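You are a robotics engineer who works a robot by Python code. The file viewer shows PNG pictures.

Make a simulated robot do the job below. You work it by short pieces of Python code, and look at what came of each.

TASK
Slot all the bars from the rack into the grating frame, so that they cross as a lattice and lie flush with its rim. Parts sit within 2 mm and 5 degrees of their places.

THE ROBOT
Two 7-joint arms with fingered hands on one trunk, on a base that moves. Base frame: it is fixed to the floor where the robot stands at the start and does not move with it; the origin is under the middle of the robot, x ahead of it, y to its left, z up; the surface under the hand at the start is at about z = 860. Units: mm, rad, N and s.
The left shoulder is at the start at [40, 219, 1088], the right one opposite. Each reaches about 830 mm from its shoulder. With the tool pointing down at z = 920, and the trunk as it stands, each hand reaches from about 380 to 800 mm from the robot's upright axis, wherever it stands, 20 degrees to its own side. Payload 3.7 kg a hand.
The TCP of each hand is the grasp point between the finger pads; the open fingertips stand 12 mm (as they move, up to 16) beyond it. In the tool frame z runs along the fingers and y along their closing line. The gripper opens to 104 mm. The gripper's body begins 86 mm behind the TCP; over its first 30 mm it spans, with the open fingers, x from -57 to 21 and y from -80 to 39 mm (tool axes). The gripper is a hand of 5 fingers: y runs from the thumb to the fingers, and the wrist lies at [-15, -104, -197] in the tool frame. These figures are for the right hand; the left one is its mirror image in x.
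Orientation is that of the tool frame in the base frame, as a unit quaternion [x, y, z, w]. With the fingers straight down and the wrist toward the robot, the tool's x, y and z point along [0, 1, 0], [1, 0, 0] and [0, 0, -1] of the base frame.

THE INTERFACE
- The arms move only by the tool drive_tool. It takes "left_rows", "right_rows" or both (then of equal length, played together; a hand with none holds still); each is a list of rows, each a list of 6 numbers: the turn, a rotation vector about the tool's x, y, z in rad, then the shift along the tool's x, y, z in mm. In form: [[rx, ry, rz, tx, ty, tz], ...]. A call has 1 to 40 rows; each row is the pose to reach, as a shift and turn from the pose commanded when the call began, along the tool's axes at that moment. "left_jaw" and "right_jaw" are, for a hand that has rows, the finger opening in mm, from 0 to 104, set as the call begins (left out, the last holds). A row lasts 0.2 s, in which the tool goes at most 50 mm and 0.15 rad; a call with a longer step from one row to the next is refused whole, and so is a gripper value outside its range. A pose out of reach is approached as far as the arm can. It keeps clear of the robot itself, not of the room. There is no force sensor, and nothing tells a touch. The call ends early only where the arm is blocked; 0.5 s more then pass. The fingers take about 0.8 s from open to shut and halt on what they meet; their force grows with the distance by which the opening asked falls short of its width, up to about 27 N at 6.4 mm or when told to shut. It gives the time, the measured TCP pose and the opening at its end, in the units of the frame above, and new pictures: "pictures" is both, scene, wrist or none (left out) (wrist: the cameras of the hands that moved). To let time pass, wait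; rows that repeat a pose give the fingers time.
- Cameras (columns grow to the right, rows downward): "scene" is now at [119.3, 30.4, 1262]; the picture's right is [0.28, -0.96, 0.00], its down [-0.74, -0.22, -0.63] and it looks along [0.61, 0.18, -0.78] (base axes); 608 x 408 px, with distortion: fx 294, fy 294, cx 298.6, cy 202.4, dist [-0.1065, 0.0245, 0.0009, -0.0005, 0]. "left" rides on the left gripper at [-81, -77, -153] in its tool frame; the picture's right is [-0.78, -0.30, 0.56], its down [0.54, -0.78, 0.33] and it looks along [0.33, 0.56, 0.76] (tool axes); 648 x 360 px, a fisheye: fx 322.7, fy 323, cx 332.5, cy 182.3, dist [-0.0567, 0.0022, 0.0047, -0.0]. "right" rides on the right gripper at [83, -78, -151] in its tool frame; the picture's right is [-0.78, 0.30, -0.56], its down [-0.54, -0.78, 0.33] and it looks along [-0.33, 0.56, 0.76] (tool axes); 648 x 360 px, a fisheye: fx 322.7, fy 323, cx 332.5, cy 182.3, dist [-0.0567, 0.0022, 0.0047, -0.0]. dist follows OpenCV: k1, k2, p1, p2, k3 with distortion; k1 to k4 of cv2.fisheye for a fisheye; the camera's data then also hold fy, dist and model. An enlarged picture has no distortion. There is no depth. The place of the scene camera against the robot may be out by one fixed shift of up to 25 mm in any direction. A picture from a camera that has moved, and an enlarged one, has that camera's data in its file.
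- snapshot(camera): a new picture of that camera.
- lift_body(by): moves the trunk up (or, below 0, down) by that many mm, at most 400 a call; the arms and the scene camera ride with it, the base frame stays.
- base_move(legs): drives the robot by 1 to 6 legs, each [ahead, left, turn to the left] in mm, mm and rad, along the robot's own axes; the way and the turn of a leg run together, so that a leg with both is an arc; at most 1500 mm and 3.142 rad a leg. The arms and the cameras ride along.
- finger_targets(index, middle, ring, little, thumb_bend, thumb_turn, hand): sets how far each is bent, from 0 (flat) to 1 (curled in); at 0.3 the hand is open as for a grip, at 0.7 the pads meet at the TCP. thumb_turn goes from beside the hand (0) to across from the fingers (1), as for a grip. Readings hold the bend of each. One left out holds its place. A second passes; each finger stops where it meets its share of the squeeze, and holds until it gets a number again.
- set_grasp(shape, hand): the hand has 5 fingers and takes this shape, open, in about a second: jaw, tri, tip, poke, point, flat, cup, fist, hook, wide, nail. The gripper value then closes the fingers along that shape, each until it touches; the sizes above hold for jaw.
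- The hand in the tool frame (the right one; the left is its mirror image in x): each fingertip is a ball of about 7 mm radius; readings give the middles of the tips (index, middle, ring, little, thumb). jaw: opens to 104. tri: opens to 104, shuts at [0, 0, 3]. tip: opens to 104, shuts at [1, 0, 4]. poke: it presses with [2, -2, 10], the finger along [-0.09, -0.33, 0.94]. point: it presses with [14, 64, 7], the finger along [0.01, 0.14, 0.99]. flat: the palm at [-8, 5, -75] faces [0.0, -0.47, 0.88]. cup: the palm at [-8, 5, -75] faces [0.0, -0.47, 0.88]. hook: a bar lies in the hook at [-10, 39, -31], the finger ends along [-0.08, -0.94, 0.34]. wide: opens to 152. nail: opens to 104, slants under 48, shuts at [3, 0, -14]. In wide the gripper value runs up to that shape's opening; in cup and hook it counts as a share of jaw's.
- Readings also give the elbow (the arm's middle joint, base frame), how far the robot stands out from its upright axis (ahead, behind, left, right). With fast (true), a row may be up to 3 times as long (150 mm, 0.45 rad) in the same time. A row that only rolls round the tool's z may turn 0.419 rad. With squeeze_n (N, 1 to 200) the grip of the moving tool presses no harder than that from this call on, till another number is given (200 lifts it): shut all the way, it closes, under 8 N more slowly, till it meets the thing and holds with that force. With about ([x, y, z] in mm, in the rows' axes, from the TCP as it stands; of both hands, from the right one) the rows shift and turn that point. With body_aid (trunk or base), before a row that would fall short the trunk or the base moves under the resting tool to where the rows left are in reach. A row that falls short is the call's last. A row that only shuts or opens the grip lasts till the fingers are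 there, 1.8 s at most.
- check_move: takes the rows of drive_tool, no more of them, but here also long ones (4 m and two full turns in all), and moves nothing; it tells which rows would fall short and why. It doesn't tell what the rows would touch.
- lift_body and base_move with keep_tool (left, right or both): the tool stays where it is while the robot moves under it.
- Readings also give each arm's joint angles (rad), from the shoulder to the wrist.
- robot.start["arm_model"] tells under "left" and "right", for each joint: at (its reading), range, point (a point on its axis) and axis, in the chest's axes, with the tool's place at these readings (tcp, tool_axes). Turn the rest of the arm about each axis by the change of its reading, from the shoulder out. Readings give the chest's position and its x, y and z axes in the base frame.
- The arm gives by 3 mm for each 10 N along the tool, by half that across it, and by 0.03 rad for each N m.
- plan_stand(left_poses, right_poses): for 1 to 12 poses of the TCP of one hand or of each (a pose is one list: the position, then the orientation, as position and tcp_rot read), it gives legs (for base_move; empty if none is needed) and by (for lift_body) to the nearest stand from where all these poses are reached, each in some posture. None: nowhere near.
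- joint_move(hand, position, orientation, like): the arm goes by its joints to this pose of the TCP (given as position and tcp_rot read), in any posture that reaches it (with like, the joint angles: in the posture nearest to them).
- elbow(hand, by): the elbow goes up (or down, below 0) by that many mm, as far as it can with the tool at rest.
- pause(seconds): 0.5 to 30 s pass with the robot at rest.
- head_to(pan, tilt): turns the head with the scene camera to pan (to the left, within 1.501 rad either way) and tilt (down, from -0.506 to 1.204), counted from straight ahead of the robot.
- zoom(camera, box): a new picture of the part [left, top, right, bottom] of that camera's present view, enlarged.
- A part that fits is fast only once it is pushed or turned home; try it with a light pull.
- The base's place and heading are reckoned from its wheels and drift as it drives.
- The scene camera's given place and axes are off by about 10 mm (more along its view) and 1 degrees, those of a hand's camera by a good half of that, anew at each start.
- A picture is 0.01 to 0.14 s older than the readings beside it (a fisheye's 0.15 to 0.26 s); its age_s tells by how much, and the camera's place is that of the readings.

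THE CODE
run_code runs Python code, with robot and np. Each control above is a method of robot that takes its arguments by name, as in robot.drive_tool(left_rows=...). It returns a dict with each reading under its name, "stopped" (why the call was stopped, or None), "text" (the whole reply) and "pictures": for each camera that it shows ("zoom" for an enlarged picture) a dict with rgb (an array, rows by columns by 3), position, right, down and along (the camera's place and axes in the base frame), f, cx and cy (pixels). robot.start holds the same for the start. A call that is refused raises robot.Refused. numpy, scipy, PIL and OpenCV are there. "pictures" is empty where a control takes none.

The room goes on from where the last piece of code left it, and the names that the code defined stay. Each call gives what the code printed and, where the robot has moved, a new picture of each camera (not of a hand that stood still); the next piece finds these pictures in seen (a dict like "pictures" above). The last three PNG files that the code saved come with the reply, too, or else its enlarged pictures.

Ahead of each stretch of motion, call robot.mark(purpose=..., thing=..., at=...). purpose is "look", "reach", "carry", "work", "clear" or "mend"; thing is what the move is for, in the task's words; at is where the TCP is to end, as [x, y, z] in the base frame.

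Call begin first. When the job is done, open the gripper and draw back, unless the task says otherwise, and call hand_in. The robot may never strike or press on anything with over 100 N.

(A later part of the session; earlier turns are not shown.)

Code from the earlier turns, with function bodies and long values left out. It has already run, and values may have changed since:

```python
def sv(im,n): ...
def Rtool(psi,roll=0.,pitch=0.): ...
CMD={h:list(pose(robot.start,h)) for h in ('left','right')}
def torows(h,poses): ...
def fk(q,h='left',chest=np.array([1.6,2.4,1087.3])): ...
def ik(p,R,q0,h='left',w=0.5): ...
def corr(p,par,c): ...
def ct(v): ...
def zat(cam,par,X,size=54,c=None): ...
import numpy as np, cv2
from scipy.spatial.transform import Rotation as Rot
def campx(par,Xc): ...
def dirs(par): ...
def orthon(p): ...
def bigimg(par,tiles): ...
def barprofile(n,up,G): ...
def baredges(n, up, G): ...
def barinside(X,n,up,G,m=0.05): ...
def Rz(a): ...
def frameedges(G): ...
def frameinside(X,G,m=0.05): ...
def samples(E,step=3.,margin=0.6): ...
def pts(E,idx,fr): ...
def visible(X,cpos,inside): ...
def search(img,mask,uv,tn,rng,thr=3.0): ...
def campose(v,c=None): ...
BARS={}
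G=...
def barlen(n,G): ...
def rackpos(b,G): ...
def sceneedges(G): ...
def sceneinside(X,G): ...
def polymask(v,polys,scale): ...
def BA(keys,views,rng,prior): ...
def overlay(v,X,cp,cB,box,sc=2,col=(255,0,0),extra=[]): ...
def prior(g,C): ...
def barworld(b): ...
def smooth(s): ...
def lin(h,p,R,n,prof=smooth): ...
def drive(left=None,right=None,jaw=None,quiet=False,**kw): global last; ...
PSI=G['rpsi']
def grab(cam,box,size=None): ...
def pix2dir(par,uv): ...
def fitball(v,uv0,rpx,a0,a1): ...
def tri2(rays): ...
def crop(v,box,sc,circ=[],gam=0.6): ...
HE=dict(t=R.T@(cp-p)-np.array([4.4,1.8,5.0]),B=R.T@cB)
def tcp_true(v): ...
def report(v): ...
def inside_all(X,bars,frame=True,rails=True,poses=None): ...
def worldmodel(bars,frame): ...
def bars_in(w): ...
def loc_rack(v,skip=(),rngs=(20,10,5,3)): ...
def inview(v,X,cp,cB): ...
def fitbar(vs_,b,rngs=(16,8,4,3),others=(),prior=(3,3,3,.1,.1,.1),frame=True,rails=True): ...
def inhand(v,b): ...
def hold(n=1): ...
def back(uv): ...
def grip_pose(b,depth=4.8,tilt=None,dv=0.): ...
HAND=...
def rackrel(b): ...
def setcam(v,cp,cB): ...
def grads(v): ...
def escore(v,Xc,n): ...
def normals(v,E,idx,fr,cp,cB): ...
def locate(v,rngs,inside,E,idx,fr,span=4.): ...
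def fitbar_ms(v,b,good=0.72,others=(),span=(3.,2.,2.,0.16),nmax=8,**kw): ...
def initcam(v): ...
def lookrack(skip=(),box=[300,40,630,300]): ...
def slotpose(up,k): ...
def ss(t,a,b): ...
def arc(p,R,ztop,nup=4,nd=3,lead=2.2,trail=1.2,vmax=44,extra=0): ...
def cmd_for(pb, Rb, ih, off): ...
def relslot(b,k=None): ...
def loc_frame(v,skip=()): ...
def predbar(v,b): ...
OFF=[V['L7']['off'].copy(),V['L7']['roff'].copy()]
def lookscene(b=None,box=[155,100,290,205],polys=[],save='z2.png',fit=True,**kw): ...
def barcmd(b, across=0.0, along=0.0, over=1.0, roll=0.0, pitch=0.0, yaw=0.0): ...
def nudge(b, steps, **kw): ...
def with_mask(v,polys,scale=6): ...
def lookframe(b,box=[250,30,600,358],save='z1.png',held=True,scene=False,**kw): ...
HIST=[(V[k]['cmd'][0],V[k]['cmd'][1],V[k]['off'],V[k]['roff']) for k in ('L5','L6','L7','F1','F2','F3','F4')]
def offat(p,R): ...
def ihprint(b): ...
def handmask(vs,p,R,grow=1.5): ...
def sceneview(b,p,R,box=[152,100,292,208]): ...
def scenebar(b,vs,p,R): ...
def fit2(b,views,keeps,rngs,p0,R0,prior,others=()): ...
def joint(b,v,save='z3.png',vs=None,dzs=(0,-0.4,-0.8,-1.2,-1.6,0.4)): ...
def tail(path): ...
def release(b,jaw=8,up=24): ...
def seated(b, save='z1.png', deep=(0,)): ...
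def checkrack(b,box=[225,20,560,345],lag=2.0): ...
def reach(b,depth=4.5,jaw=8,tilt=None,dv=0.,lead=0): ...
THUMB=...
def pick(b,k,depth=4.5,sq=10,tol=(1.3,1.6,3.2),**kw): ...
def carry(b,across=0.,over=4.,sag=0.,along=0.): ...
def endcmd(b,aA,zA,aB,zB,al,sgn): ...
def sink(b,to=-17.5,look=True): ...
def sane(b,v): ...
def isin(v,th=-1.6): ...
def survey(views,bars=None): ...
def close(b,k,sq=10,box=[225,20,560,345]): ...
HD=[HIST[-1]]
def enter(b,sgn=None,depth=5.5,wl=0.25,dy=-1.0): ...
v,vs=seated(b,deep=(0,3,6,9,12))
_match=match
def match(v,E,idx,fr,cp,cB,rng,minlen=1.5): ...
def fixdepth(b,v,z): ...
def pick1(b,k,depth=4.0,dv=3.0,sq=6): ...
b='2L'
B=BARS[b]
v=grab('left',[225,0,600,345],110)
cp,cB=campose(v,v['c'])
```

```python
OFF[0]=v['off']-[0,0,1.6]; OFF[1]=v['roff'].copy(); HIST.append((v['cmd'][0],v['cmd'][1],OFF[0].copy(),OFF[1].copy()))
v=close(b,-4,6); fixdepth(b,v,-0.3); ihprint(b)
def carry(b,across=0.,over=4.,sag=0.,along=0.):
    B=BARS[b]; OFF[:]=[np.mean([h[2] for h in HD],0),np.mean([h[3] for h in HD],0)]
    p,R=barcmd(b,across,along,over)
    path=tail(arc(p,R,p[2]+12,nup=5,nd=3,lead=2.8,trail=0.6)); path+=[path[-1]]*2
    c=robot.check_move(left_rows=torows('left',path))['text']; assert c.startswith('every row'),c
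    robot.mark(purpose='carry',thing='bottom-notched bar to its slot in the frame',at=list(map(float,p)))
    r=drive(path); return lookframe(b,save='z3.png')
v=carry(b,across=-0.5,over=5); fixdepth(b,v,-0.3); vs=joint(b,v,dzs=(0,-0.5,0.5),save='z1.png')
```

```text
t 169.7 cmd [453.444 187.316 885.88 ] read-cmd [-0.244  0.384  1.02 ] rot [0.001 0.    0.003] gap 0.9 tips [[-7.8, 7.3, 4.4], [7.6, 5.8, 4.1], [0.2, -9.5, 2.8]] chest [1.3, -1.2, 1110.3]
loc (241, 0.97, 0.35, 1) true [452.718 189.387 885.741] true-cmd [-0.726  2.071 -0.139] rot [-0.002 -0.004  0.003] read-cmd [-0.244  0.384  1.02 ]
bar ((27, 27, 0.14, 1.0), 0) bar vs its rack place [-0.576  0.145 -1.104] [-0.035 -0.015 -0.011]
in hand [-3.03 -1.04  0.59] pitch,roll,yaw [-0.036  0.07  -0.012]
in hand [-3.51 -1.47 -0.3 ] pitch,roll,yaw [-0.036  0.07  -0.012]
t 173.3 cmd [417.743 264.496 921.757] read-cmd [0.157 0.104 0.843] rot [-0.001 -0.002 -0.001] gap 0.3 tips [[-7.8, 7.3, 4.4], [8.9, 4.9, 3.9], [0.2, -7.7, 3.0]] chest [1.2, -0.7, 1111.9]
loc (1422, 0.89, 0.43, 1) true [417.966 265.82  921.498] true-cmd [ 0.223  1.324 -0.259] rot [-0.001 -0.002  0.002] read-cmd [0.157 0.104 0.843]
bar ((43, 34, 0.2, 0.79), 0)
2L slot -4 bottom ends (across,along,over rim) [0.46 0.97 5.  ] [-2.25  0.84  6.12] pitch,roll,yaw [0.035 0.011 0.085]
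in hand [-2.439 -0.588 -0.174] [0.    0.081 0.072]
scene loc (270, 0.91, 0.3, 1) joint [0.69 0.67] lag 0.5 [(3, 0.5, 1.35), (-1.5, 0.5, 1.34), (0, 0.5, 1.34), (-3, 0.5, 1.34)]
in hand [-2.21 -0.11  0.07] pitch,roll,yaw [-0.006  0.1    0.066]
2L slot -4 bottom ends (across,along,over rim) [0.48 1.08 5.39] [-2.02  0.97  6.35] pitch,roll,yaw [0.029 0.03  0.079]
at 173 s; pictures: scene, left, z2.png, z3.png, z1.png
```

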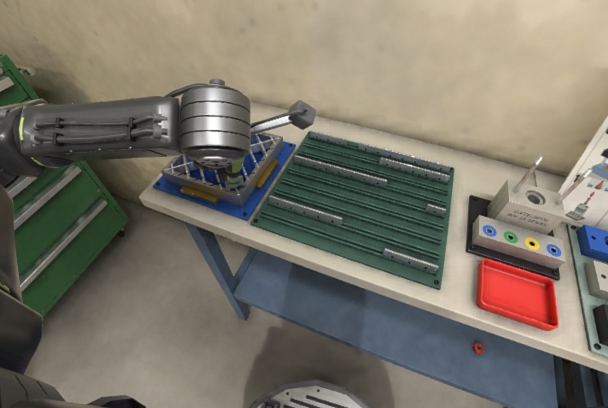

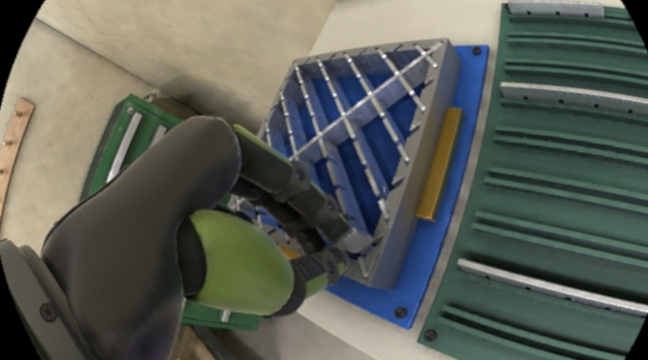

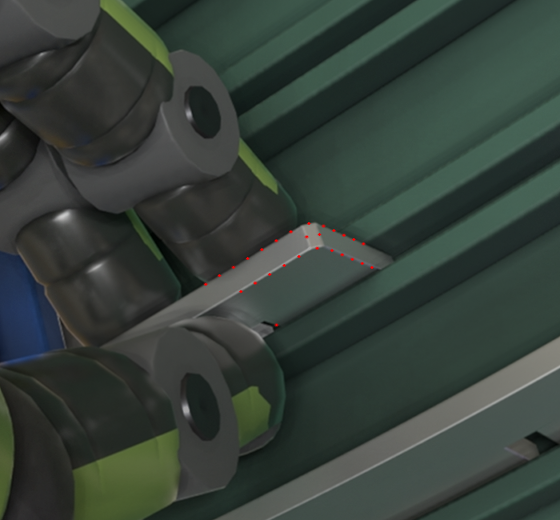

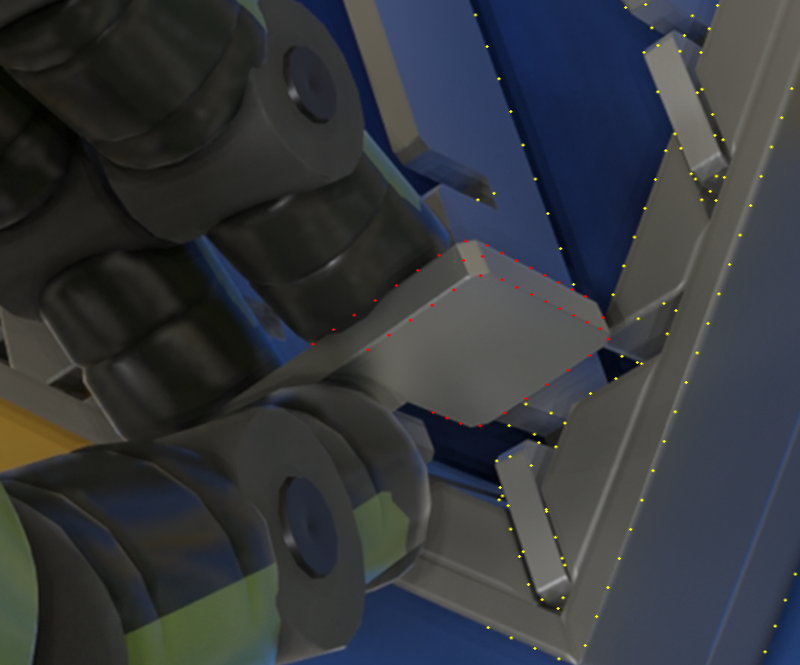

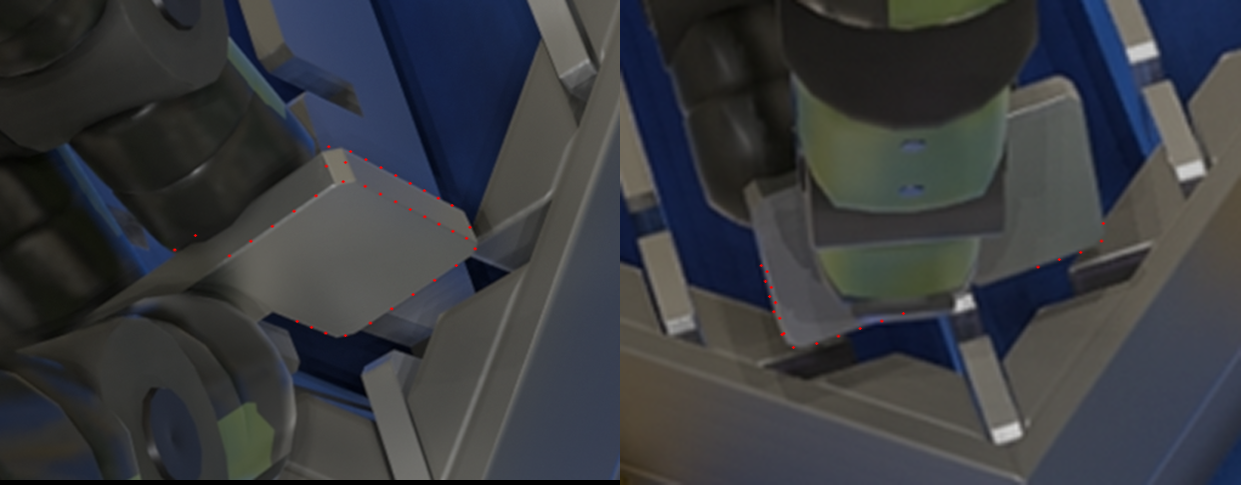

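```python
r=enter(b,wl=0.6,dy=0,depth=6.0); v=lookframe(b,save='z3.png',span=(1.5,1,1.5,0.08)); HD.append(HIST[-1]); fixdepth(b,v,0.); v['rel']=relslot(b)
```

```text
t 175.8 cmd [418.183 263.979 910.276] read-cmd [-0.383  0.521  0.224] rot [-0.    -0.001 -0.002] gap 0.3 tips [[-7.8, 7.3, 4.4], [8.9, 4.9, 3.9], [0.2, -7.7, 3.0]] chest [1.9, -0.6, 1103.6]
loc (1272, 0.88, 0.45, 1) true [418.355 266.19  910.058] true-cmd [ 0.173  2.212 -0.218] rot [0.004 0.004 0.001] read-cmd [-0.383  0.521  0.224]
bar ((33, 25, 0.33, 0.73), 0)
2L slot -4 bottom ends (across,along,over rim) [ 0.73  0.8  -6.24] [ 0.38  0.8  -6.35] pitch,roll,yaw [-0.003 -0.023  0.011]
in hand [-1.891 -0.271  0.31 ] [-0.016  0.074  0.079]
2L slot -4 bottom ends (across,along,over rim) [ 0.53  0.64 -5.95] [ 0.19  0.63 -6.06] pitch,roll,yaw [-0.003 -0.023  0.011]
at 176 s; pictures: scene, left, z3.png
```

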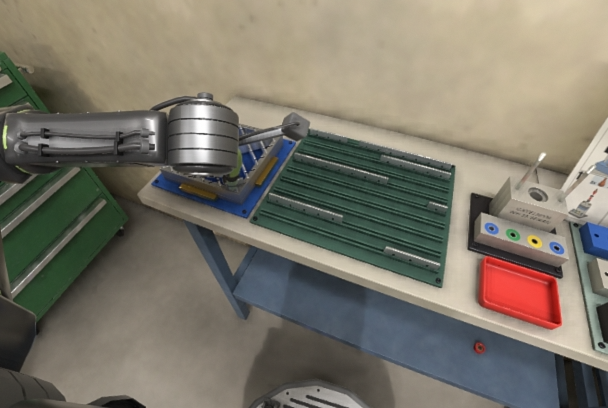

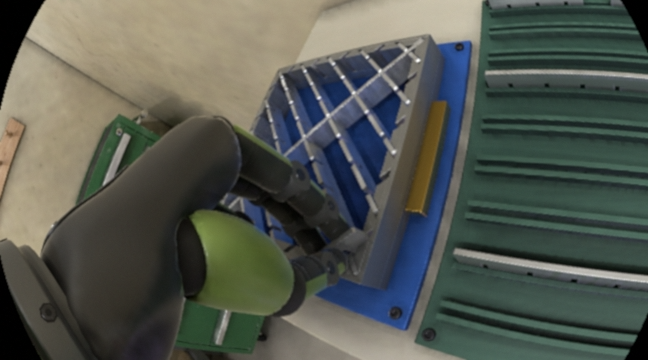

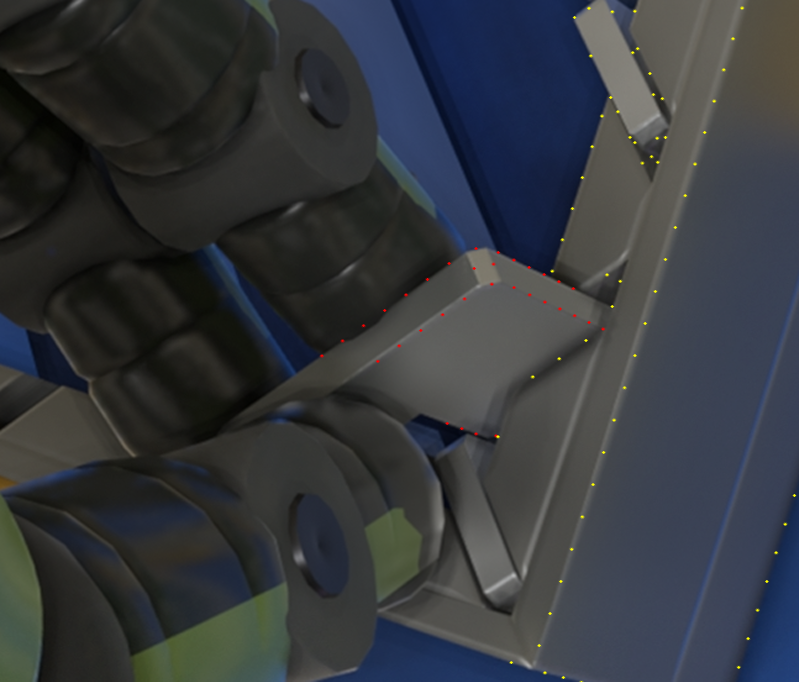

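```python
release(b,jaw=7,up=16); v,vs=seated(b,deep=(0,3,6,9,12))
```

```text
t 177.5 cmd [418.183 263.979 926.276] read-cmd [-0.983  0.621  1.324] rot [-0.    -0.001 -0.002] gap 7.0 tips [[-7.8, 10.0, 4.6], [9.6, 11.2, 4.2], [-0.1, -11.4, 3.5]] chest [1.8, -0.6, 1103.6]
loc (1334, 0.9, 0.42, 1) scene loc (326, 0.92, 0.32, 1) fit [0.85 0.8 ] [23, 35] [(0, 1.65), (6, 0.63), (3, 0.57), (9, 0.46)]
2L slot -4 bottom ends (across,along,over rim) [ -0.39  -0.48 -19.79] [ -0.43  -0.48 -19.99] pitch,roll,yaw [-0.006  0.025  0.001]
at 178 s; pictures: scene, left, z1.png
```

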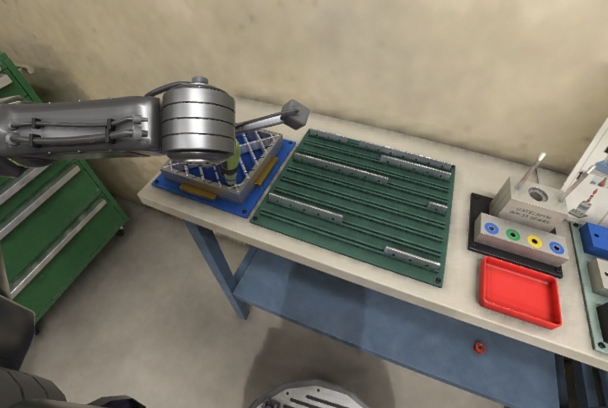

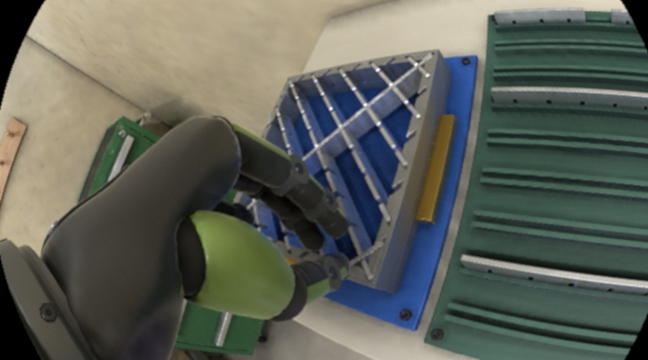

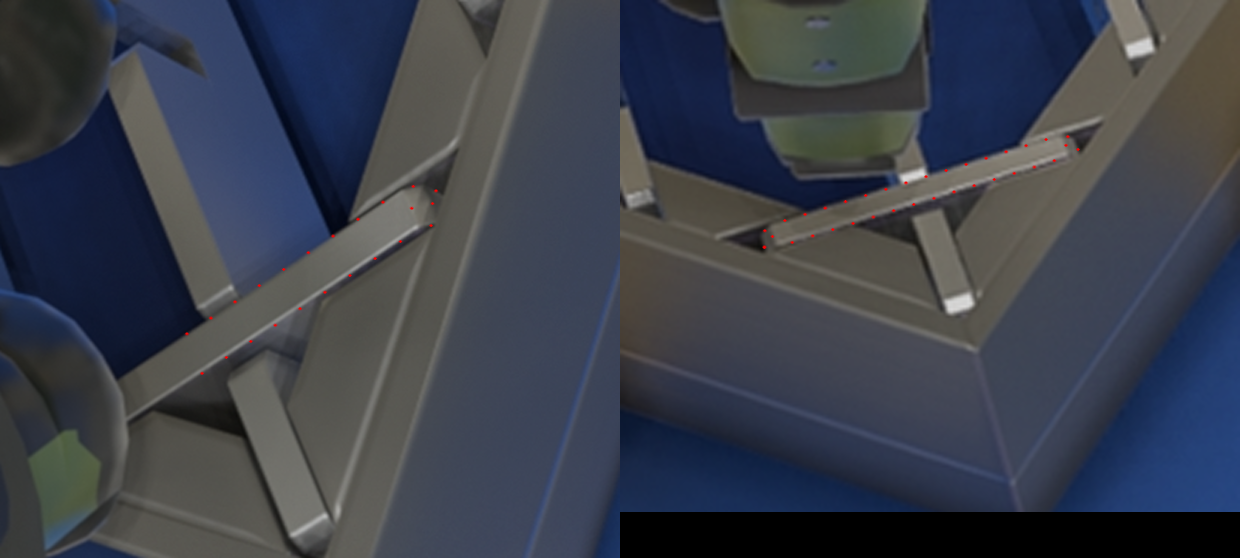

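```python
b='4R'; B=BARS[b]; v=reach(b,depth=4.0,dv=3.0)
```

```text
t 181.5 cmd [481.981 -83.927 885.978] read-cmd [-0.481  0.527  0.622] rot [-0.004  0.001 -0.   ] gap 8.3 tips [[-8.2, 11.3, 4.3], [9.6, 11.2, 4.2], [1.3, -11.9, 4.2]] chest [3.4, -0.7, 1099.4]
loc (55, 0.87, 0.16, 1) true [481.638 -82.954 885.793] true-cmd [-0.342  0.973 -0.184] rot [-0.004  0.     0.003] read-cmd [-0.481  0.527  0.622]
grip error (across,along,up) [ 0.93 -1.43 -1.76]
at 182 s; pictures: scene, left, z2.png
```

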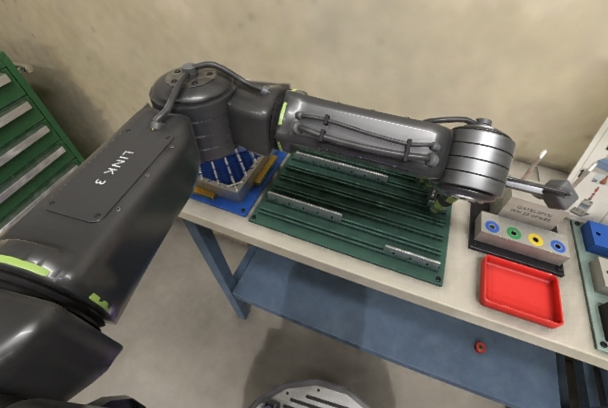

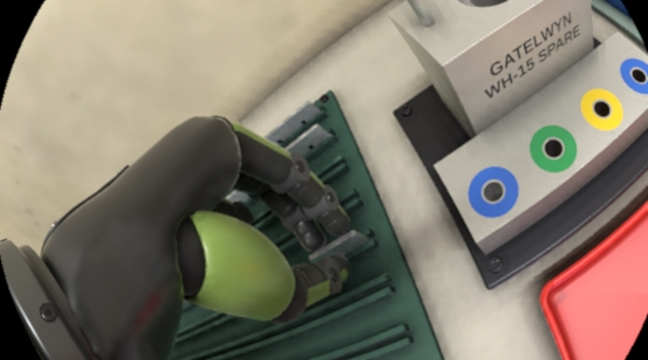

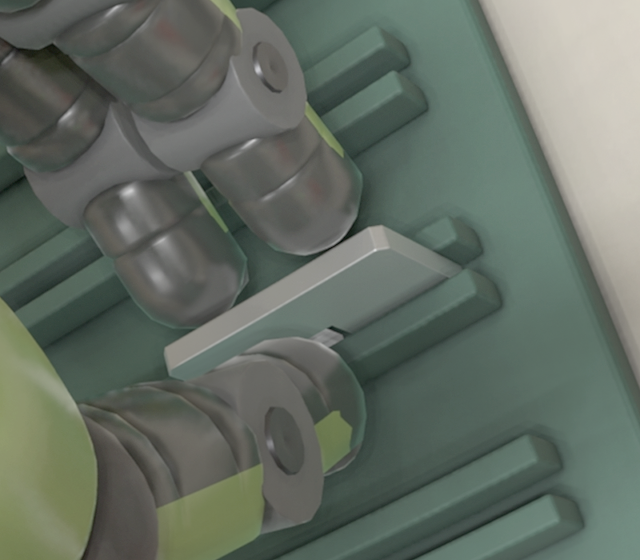

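```python
OFF[0]=v['off']+[0,0.8,0]
v=close(b,4,6); fixdepth(b,v,-0.3); ihprint(b)
v=carry(b,across=0.5,over=5); fixdepth(b,v,-0.3); relslot(b); ihprint(b); vs=joint(b,v,dzs=(0,-0.5,0.5),save='z1.png')
```

```text
t 182.6 cmd [481.981 -83.927 885.978] read-cmd [-0.681  0.627  0.322] rot [-0.004  0.001 -0.   ] gap 0.8 tips [[-7.8, 6.4, 4.3], [8.3, 6.1, 4.6], [1.1, -8.8, 1.6]] chest [3.4, -0.7, 1099.4]
loc (46, 0.98, 0.2, 1) true [481.638 -82.154 885.793] true-cmd [-0.342  1.773 -0.184] rot [-0.004  0.     0.003] read-cmd [-0.681  0.627  0.322]
bar ((26, 24, 0.16, 0.81), 0) bar vs its rack place [ 0.963  0.674 -1.325] [-0.009  0.018  0.013]
in hand [-1.69  0.31  0.98] pitch,roll,yaw [-0.006  0.1    0.011]
in hand [-2.4  -0.32 -0.3 ] pitch,roll,yaw [-0.006  0.1    0.011]
t 188.6 cmd [580.683 393.954 921.37 ] read-cmd [ 0.817  0.046 -0.67 ] rot [ 0.001  0.002 -0.005] gap 0.3 tips [[-9.0, 6.5, 4.0], [9.3, 5.8, 3.5], [0.1, -7.8, 3.2]] chest [1.7, -0.1, 1104.3]
loc (759, 0.87, 0.41, 1) true [580.894 397.222 921.034] true-cmd [ 0.211  3.268 -0.336] rot [-0.001  0.001 -0.004] read-cmd [ 0.817  0.046 -0.67 ]
bar ((43, 39, 0.3, 0.86), 0)
4R slot 4 bottom ends (across,along,over rim) [1.25 0.98 4.76] [0.77 0.98 4.65] pitch,roll,yaw [-0.003 -0.013  0.015]
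in hand [-2.071 -0.489  0.281] [-0.007  0.084  0.033]
4R slot 4 bottom ends (across,along,over rim) [0.9  0.67 5.31] [0.43 0.66 5.2 ] pitch,roll,yaw [-0.003 -0.013  0.015]
in hand [-2.39 -0.77 -0.3 ] pitch,roll,yaw [-0.007  0.084  0.033]
scene loc (2215, 0.89, 0.25, 1) joint [0.63 0.85] lag -0.5 [(-3, -0.5, 1.47), (-1.5, -0.5, 1.46), (-3, 0, 1.44), (1.5, -0.5, 1.44)]
in hand [-3.21 -1.47 -1.94] pitch,roll,yaw [-0.019  0.104  0.016]
4R slot 4 bottom ends (across,along,over rim) [-0.63 -0.37  6.54] [-0.57 -0.37  6.09] pitch,roll,yaw [-0.014  0.007 -0.002]
at 189 s; pictures: scene, left, z2.png, z3.png, z1.png
```

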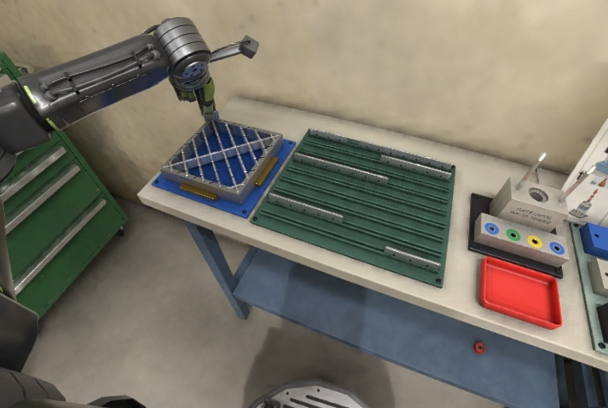

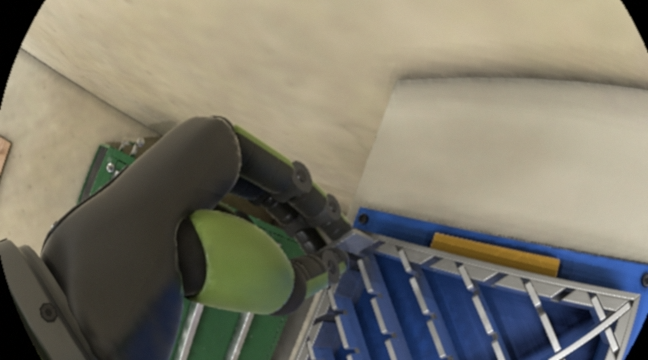

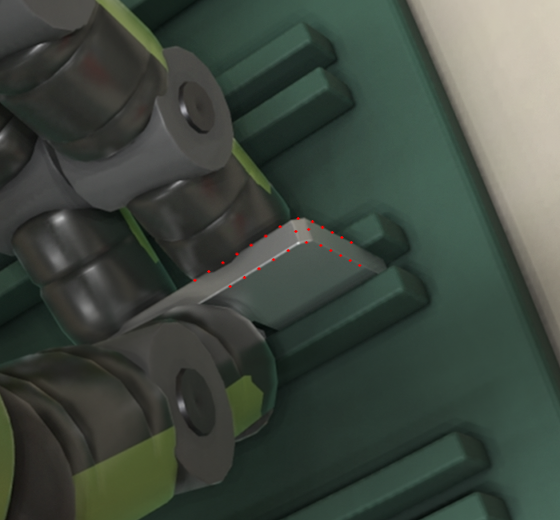

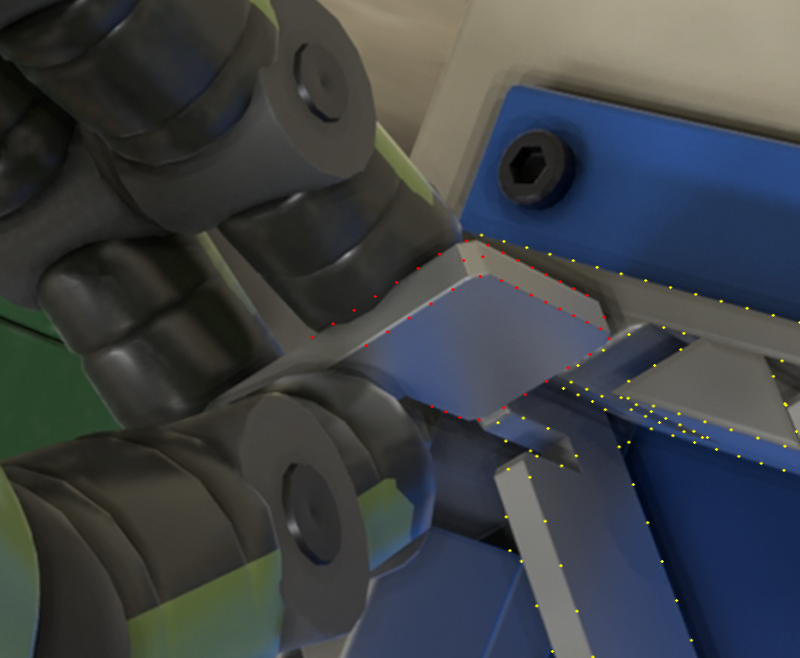

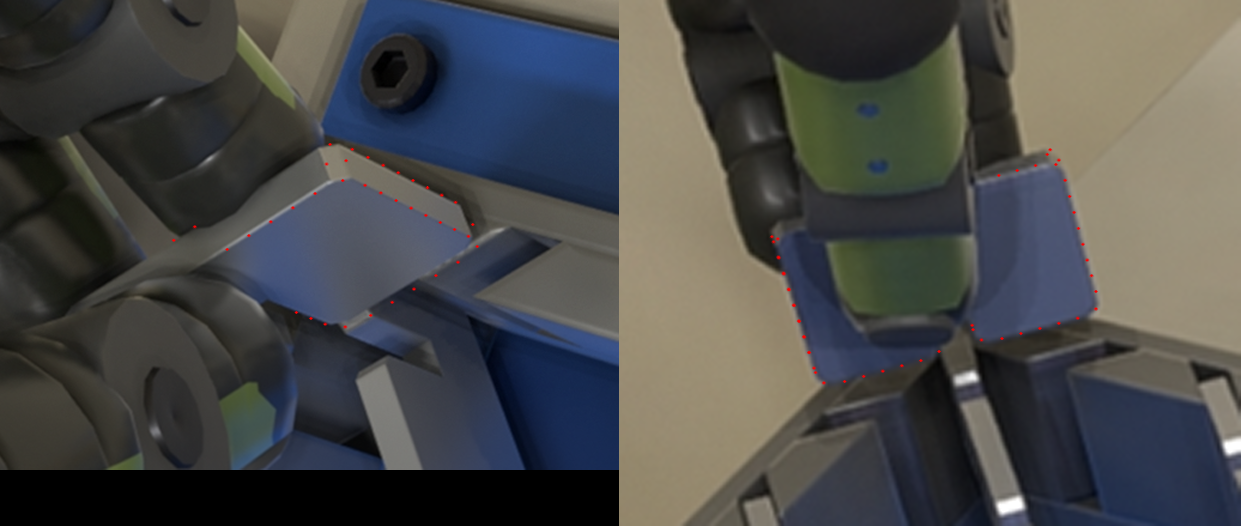

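```python
B['ih']=(np.array([-2.39,-0.77,-0.3]),np.array([[0,1,0],[1,0,0],[0,0,-1.]])@Rot.from_rotvec([-0.007,0.084,0.033]).as_matrix()); OFF[0]=v['off'].copy()
r=enter(b,wl=0.5,dy=-1.0,depth=6.0); v=lookframe(b,save='z3.png',span=(1.5,1,1.5,0.08)); HD.append(HIST[-1]); fixdepth(b,v,-0.3); v['rel']=relslot(b)
```

```text
t 191.1 cmd [580.605 394.091 910.259] read-cmd [ 0.495 -0.091  0.641] rot [-0.001  0.003 -0.001] gap 0.3 tips [[-9.0, 6.5, 4.0], [9.3, 5.8, 3.5], [0.1, -7.8, 3.2]] chest [1.8, 0.0, 1104.3]
loc (692, 0.89, 0.44, 1) true [580.556 395.325 910.23 ] true-cmd [-0.049  1.234 -0.029] rot [-0.     0.003  0.001] read-cmd [ 0.495 -0.091  0.641]
bar ((37, 33, 0.21, 0.89), 0)
4R slot 4 bottom ends (across,along,over rim) [ 0.62  0.1  -6.43] [ 0.36  0.1  -6.34] pitch,roll,yaw [ 0.003 -0.056  0.008]
in hand [-1.818 -0.407  0.603] [-0.005  0.025  0.04 ]
4R slot 4 bottom ends (across,along,over rim) [ 0.09 -0.39 -5.57] [-0.17 -0.39 -5.48] pitch,roll,yaw [ 0.003 -0.056  0.008]
at 191 s; pictures: scene, left, z3.png
```

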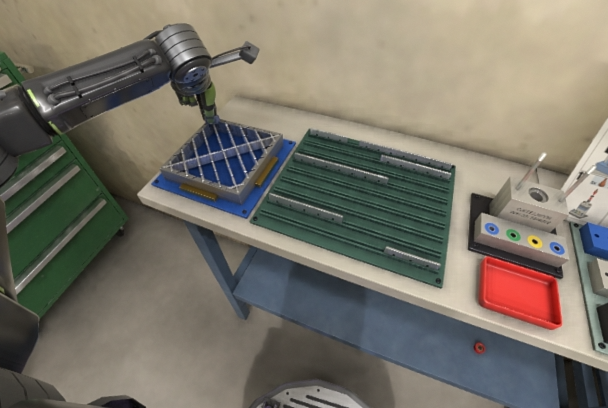

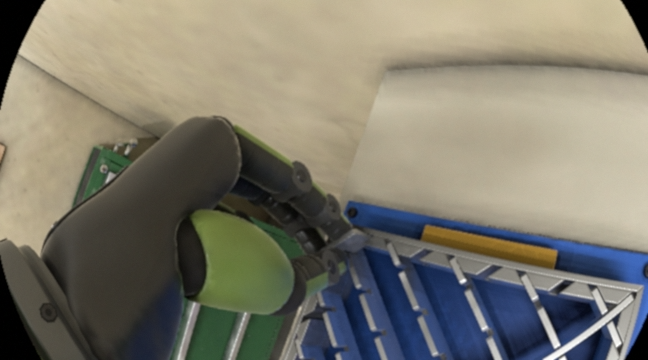

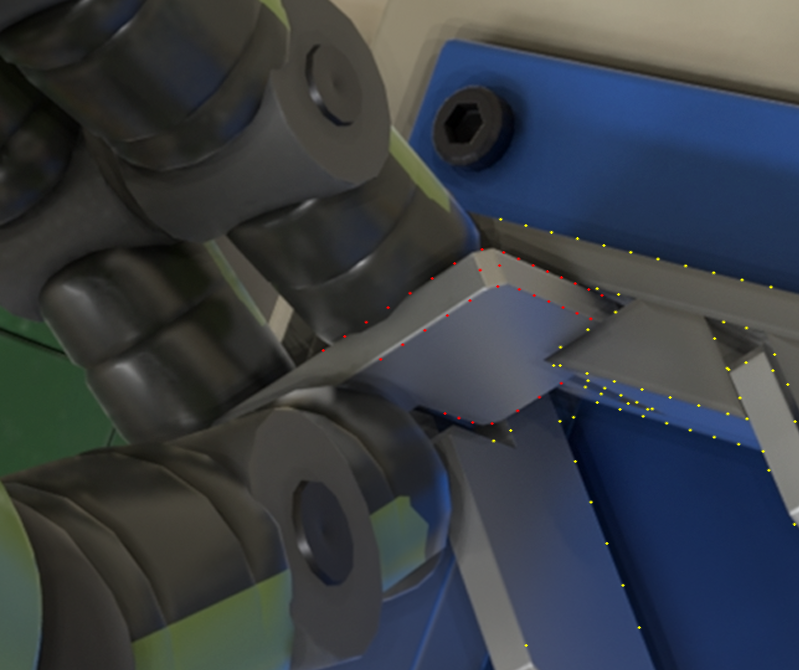

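```python
def flush(b):
    ps,Rs=slotpose(BARS[b]['up'],BARS[b]['k']); pb,Rb=BARS[b]['pose']; L=barlen(BARS[b]['n'],G)/2
    return max(abs((Rs.T@(pb+Rb@np.array([0,y,0])-ps))[2]) for y in (-L,L))<0.8
def hdmean(p):
    w=np.array([np.exp(-0.5*(np.linalg.norm((p-h[0])[:2])/80)**2)+0.05 for h in HD]); w/=w.sum()
    return [w@np.array([h[2] for h in HD]),w@np.array([h[3] for h in HD])]
def enter(b,sgn=None,depth=5.5,wl=0.25,dy=-1.0):
    B=BARS[b]; sgn=(1 if B['k']>0 else -1) if sgn is None else sgn
    HIST.pop(); m=hdmean(CMD['left'][0])
    OFF[0]=wl*(OFF[0]+[0,dy,0])+(1-wl)*m[0]; OFF[1]=0.4*OFF[1]+0.6*m[1]
    pl=[(1.0,1.3,1.0,3.8,0.9),(1.0,-1.0,1.0,2.1,0.9),(0.1,-1.8,1.1,1.4,0.9),(-0.9,-2.4,1.3,0.4,0.5),(-0.7,-2.8,1.4,-1.0,-0.5),(-0.5,-3.1,0.7,-1.9,-1.0),(-0.5,-3.4,-0.4,-2.6,-1.0),(-0.5,-3.8,-1.2,-3.3,-0.9),(-0.3,-depth+0.7,-0.6,-depth+1.0,-0.3),(-0.1,-depth,-0.1,-depth,0.15),(-0.1,-depth,-0.1,-depth,0.15)]
    P=[endcmd(b,*q,sgn) for q in pl]; n=2 if Rot.from_matrix(P[0][1]@CMD['left'][1].T).magnitude()>0.035 else 1
    return drive(lin('left',P[0][0],P[0][1],n)+P[1:])
release(b,jaw=7,up=16); v,vs=seated(b,deep=(0,3,6,9,12))
assert flush(b)
b='8L'; B=BARS[b]; v=pick(b,3,dv=2.,sq=8,depth=4.0,tol=(1.3,2.5,3.2))
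v=carry(b,across=0.5,over=5)
```

```text
t 192.7 cmd [580.605 394.091 926.259] read-cmd [1.095 0.409 1.041] rot [-0.     0.005 -0.002] gap 7.4 tips [[-9.4, 10.6, 4.0], [9.0, 9.5, 4.3], [0.0, -11.9, 2.5]] chest [1.7, -0.1, 1104.3]
loc (788, 0.84, 0.41, 1) scene loc (2176, 0.9, 0.25, 1) fit [0.89 0.61] [31, 46] [(0, 1.5), (3, 0.7), (6, 0.66), (9, 0.64)]
4R slot 4 bottom ends (across,along,over rim) [ -0.24  -0.46 -19.81] [ -0.26  -0.46 -19.76] pitch,roll,yaw [ 0.002 -0.005  0.001]
t 196.1 cmd [623.408 141.632 885.685] read-cmd [-0.308  0.068  1.915] rot [-0.003  0.004  0.   ] gap 7.4 tips [[-9.4, 10.6, 4.0], [9.0, 9.5, 4.3], [0.0, -11.9, 2.5]] chest [2.7, -0.8, 1103.4]
loc (106, 0.94, 0.33, 1) true [623.619 142.77  886.588] true-cmd [0.21  1.137 0.903] rot [-0.006  0.001  0.001] read-cmd [-0.308  0.068  1.915]
grip error (across,along,up) [ 1.63 -0.65 -0.97]
t 197.4 cmd [623.408 141.632 885.685] read-cmd [-0.408 -0.032  1.615] rot [-0.003  0.004  0.   ] gap 1.1 tips [[-9.1, 6.1, 3.5], [9.6, 6.3, 4.1], [0.2, -7.1, 1.6]] chest [2.7, -0.7, 1103.4]
loc (83, 0.9, 0.34, 1) true [623.619 142.77  884.588] true-cmd [ 0.21   1.137 -1.097] rot [-0.006  0.001  0.001] read-cmd [-0.408 -0.032  1.615]
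bar ((50, 45, 0.05, 0.88), 0) bar vs its rack place [ 2.566 -0.038 -4.144] [0.001 0.022 0.01 ]
in hand [-1.38  1.    2.66] pitch,roll,yaw [0.005 0.103 0.009]
Traceback (most recent call last):
  File "code87", line 17, in <module>
    b='8L'; B=BARS[b]; v=pick(b,3,dv=2.,sq=8,depth=4.0,tol=(1.3,2.5,3.2))
                         ~~~~^^^^^^^^^^^^^^^^^^^^^^^^^^^^^^^^^^^^^^^^^^^^
  File "code58", line 9, in pick
    assert B['q']>0.5 and abs(B['ih'][0][2]+1)<3.5,'check grip'
           ^^^^^^^^^^^^^^^^^^^^^^^^^^^^^^^^^^^^^^^
AssertionError: check grip
at 197 s; pictures: scene, left, z1.png, z2.png
```

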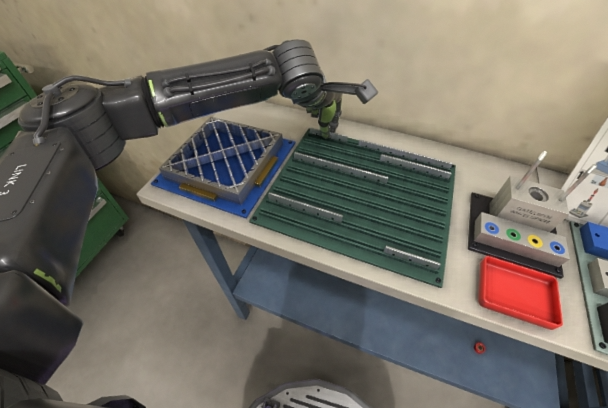

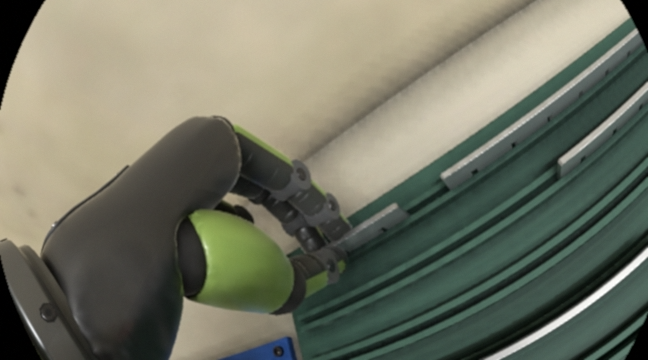

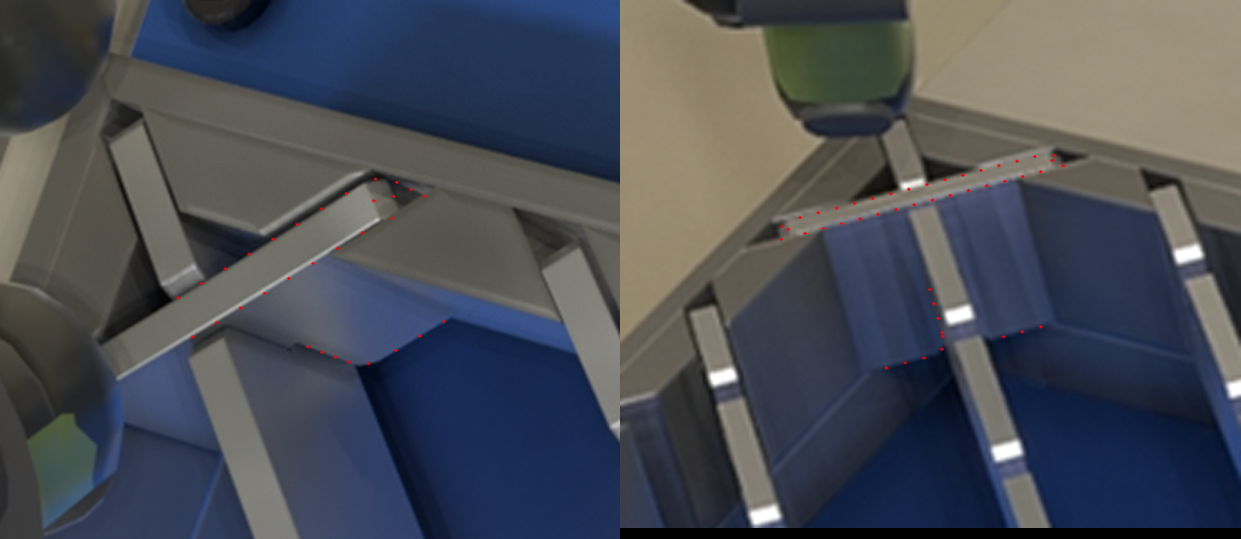

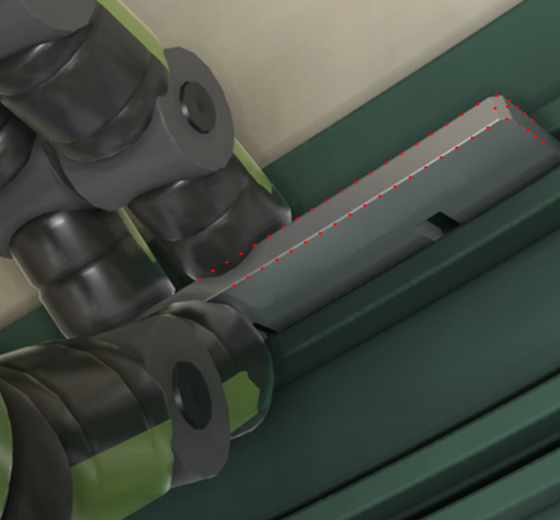

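```python
B['where']='rack'; B['pose']=(barworld(b),Rz(PSI))
v=grab('left',[225,20,640,345],110); v['mask0']=v['mask']; polymask(v,[HAND],6); initcam(v); print(loc_rack(v,[b])); report(v)
OFF[0]=v['off'].copy(); OFF[1]=v['roff'].copy(); HIST[-1]=(v['cmd'][0],v['cmd'][1],v['off'],v['roff'])
w=with_mask(v,[THUMB]); print(fitbar_ms(w,b)); rackrel(b); B['ih']=inhand(v,b); ihprint(b); B['where']='hand'
cp,cB=campose(v,v['c']); sv(overlay(v,w['XB'],cp,cB,[1750,1100,2550,1750],0.8),'z2.png')
```

```text
(194, 0.96, 0.44, 1)
true [623.097 143.702 886.202] true-cmd [-0.311  2.07   0.517] rot [-0.006  0.002  0.   ] read-cmd [-0.408 -0.032  1.615]
((55, 49, 0.08, 0.82), 0)
bar vs its rack place [ 1.592  0.691 -1.929] [0.002 0.022 0.011]
in hand [-1.52  0.7   2.03] pitch,roll,yaw [0.007 0.101 0.01 ]
at 197 s; pictures: z2.png
```

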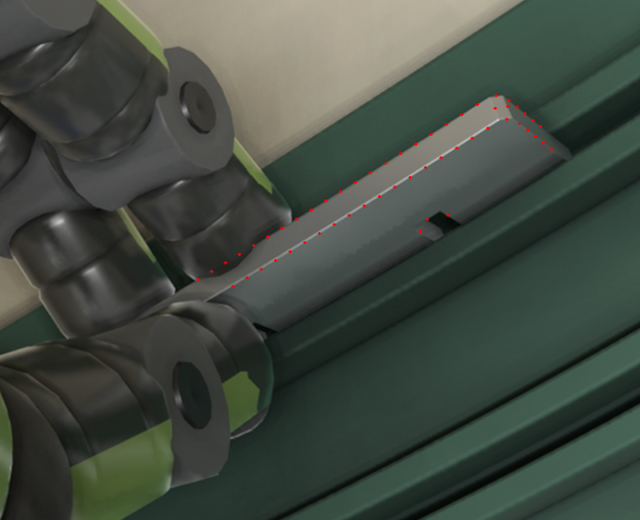

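```python
fixdepth(b,v,-0.1); ihprint(b)
v=carry(b,across=0.5,over=5)
```

```text
in hand [-2.69 -0.35 -0.1 ] pitch,roll,yaw [0.007 0.101 0.01 ]
t 201.2 cmd [560.346 378.217 921.388] read-cmd [0.754 1.583 1.312] rot [ 0.     0.003 -0.006] gap 0.0 tips [[-9.4, 7.5, 3.5], [9.6, 6.3, 4.1], [-0.4, -7.0, 2.3]] chest [2.3, -0.1, 1106.7]
loc (928, 0.84, 0.48, 1) true [560.506 381.823 922.112] true-cmd [0.16  3.606 0.724] rot [-0.     0.001 -0.003] read-cmd [0.754 1.583 1.312]
bar ((91, 85, 0.27, 0.9), 0)
8L slot 3 bottom ends (across,along,over rim) [2.33 2.3  4.57] [1.1  2.26 6.76] pitch,roll,yaw [ 0.026 -0.004  0.015]
in hand [-2.104 -0.087  0.471] [0.034 0.095 0.029]
at 201 s; pictures: scene, left, z3.png
```

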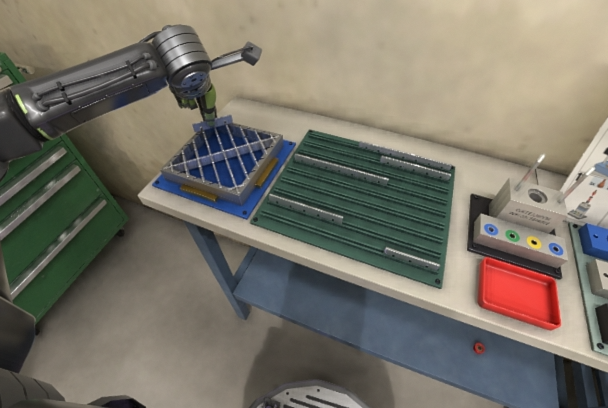

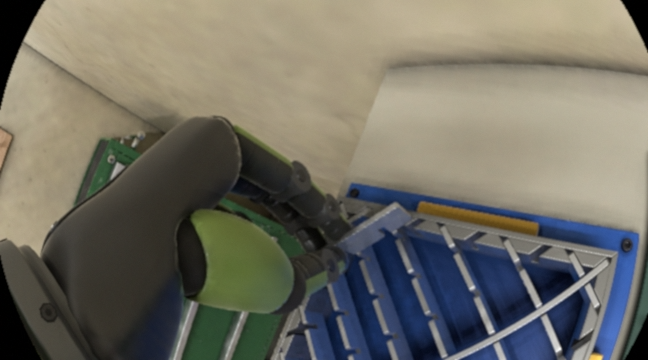

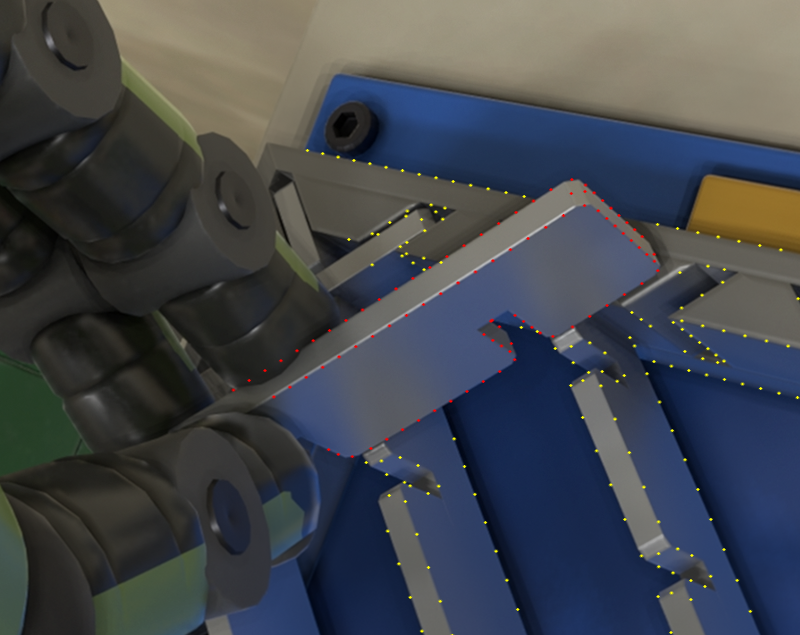

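```python
def finish(b,depth=6.0,**kw):
    global v,vs
    r=enter(b,depth=depth,**kw); v=lookframe(b,save='z3.png',span=(1.5,1,1.5,0.08)); HD.append(HIST[-1])
    if isin(v,-3.2):
        release(b,jaw=7,up=16); v,vs=seated(b,deep=(0,3,6,9,12)); print('flush',flush(b)); return flush(b)
    print('NOT IN'); return False
finish(b)
```

```text
t 203.7 cmd [559.96  377.337 910.573] read-cmd [-0.16   0.363  0.527] rot [-0.002  0.004  0.001] gap 0.3 tips [[-9.4, 7.5, 3.5], [9.6, 6.3, 4.1], [0.2, -6.8, 2.0]] chest [2.3, -0.1, 1106.7]
loc (881, 0.85, 0.5, 1) true [560.243 379.426 910.567] true-cmd [ 0.282  2.089 -0.005] rot [-0.003  0.001  0.004] read-cmd [-0.16   0.363  0.527]
bar ((83, 77, 0.25, 0.93), 0)
8L slot 3 bottom ends (across,along,over rim) [ 0.11  0.24 -5.8 ] [-0.23  0.24 -5.79] pitch,roll,yaw [0.    0.002 0.004]
in hand [-1.904 -0.019  0.438] [0.036 0.094 0.028]
t 205.4 cmd [559.96  377.337 926.573] read-cmd [-0.26  -0.637  0.527] rot [-0.002  0.004  0.001] gap 7.1 tips [[-9.2, 10.7, 3.4], [7.3, 10.7, 3.6], [0.4, -11.7, 3.2]] chest [2.3, -0.2, 1106.7]
loc (947, 0.86, 0.49, 1) scene loc (2049, 0.88, 0.26, 1) fit [0.86 0.68] [71, 139] [(0, 1.53), (3, 1.05), (6, 0.55), (9, 0.39)]
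8L slot 3 bottom ends (across,along,over rim) [  0.3    0.11 -19.76] [  0.19   0.11 -19.77] pitch,roll,yaw [-0.    -0.004  0.001]
flush True
at 205 s; pictures: scene, left, z3.png, z1.png
```

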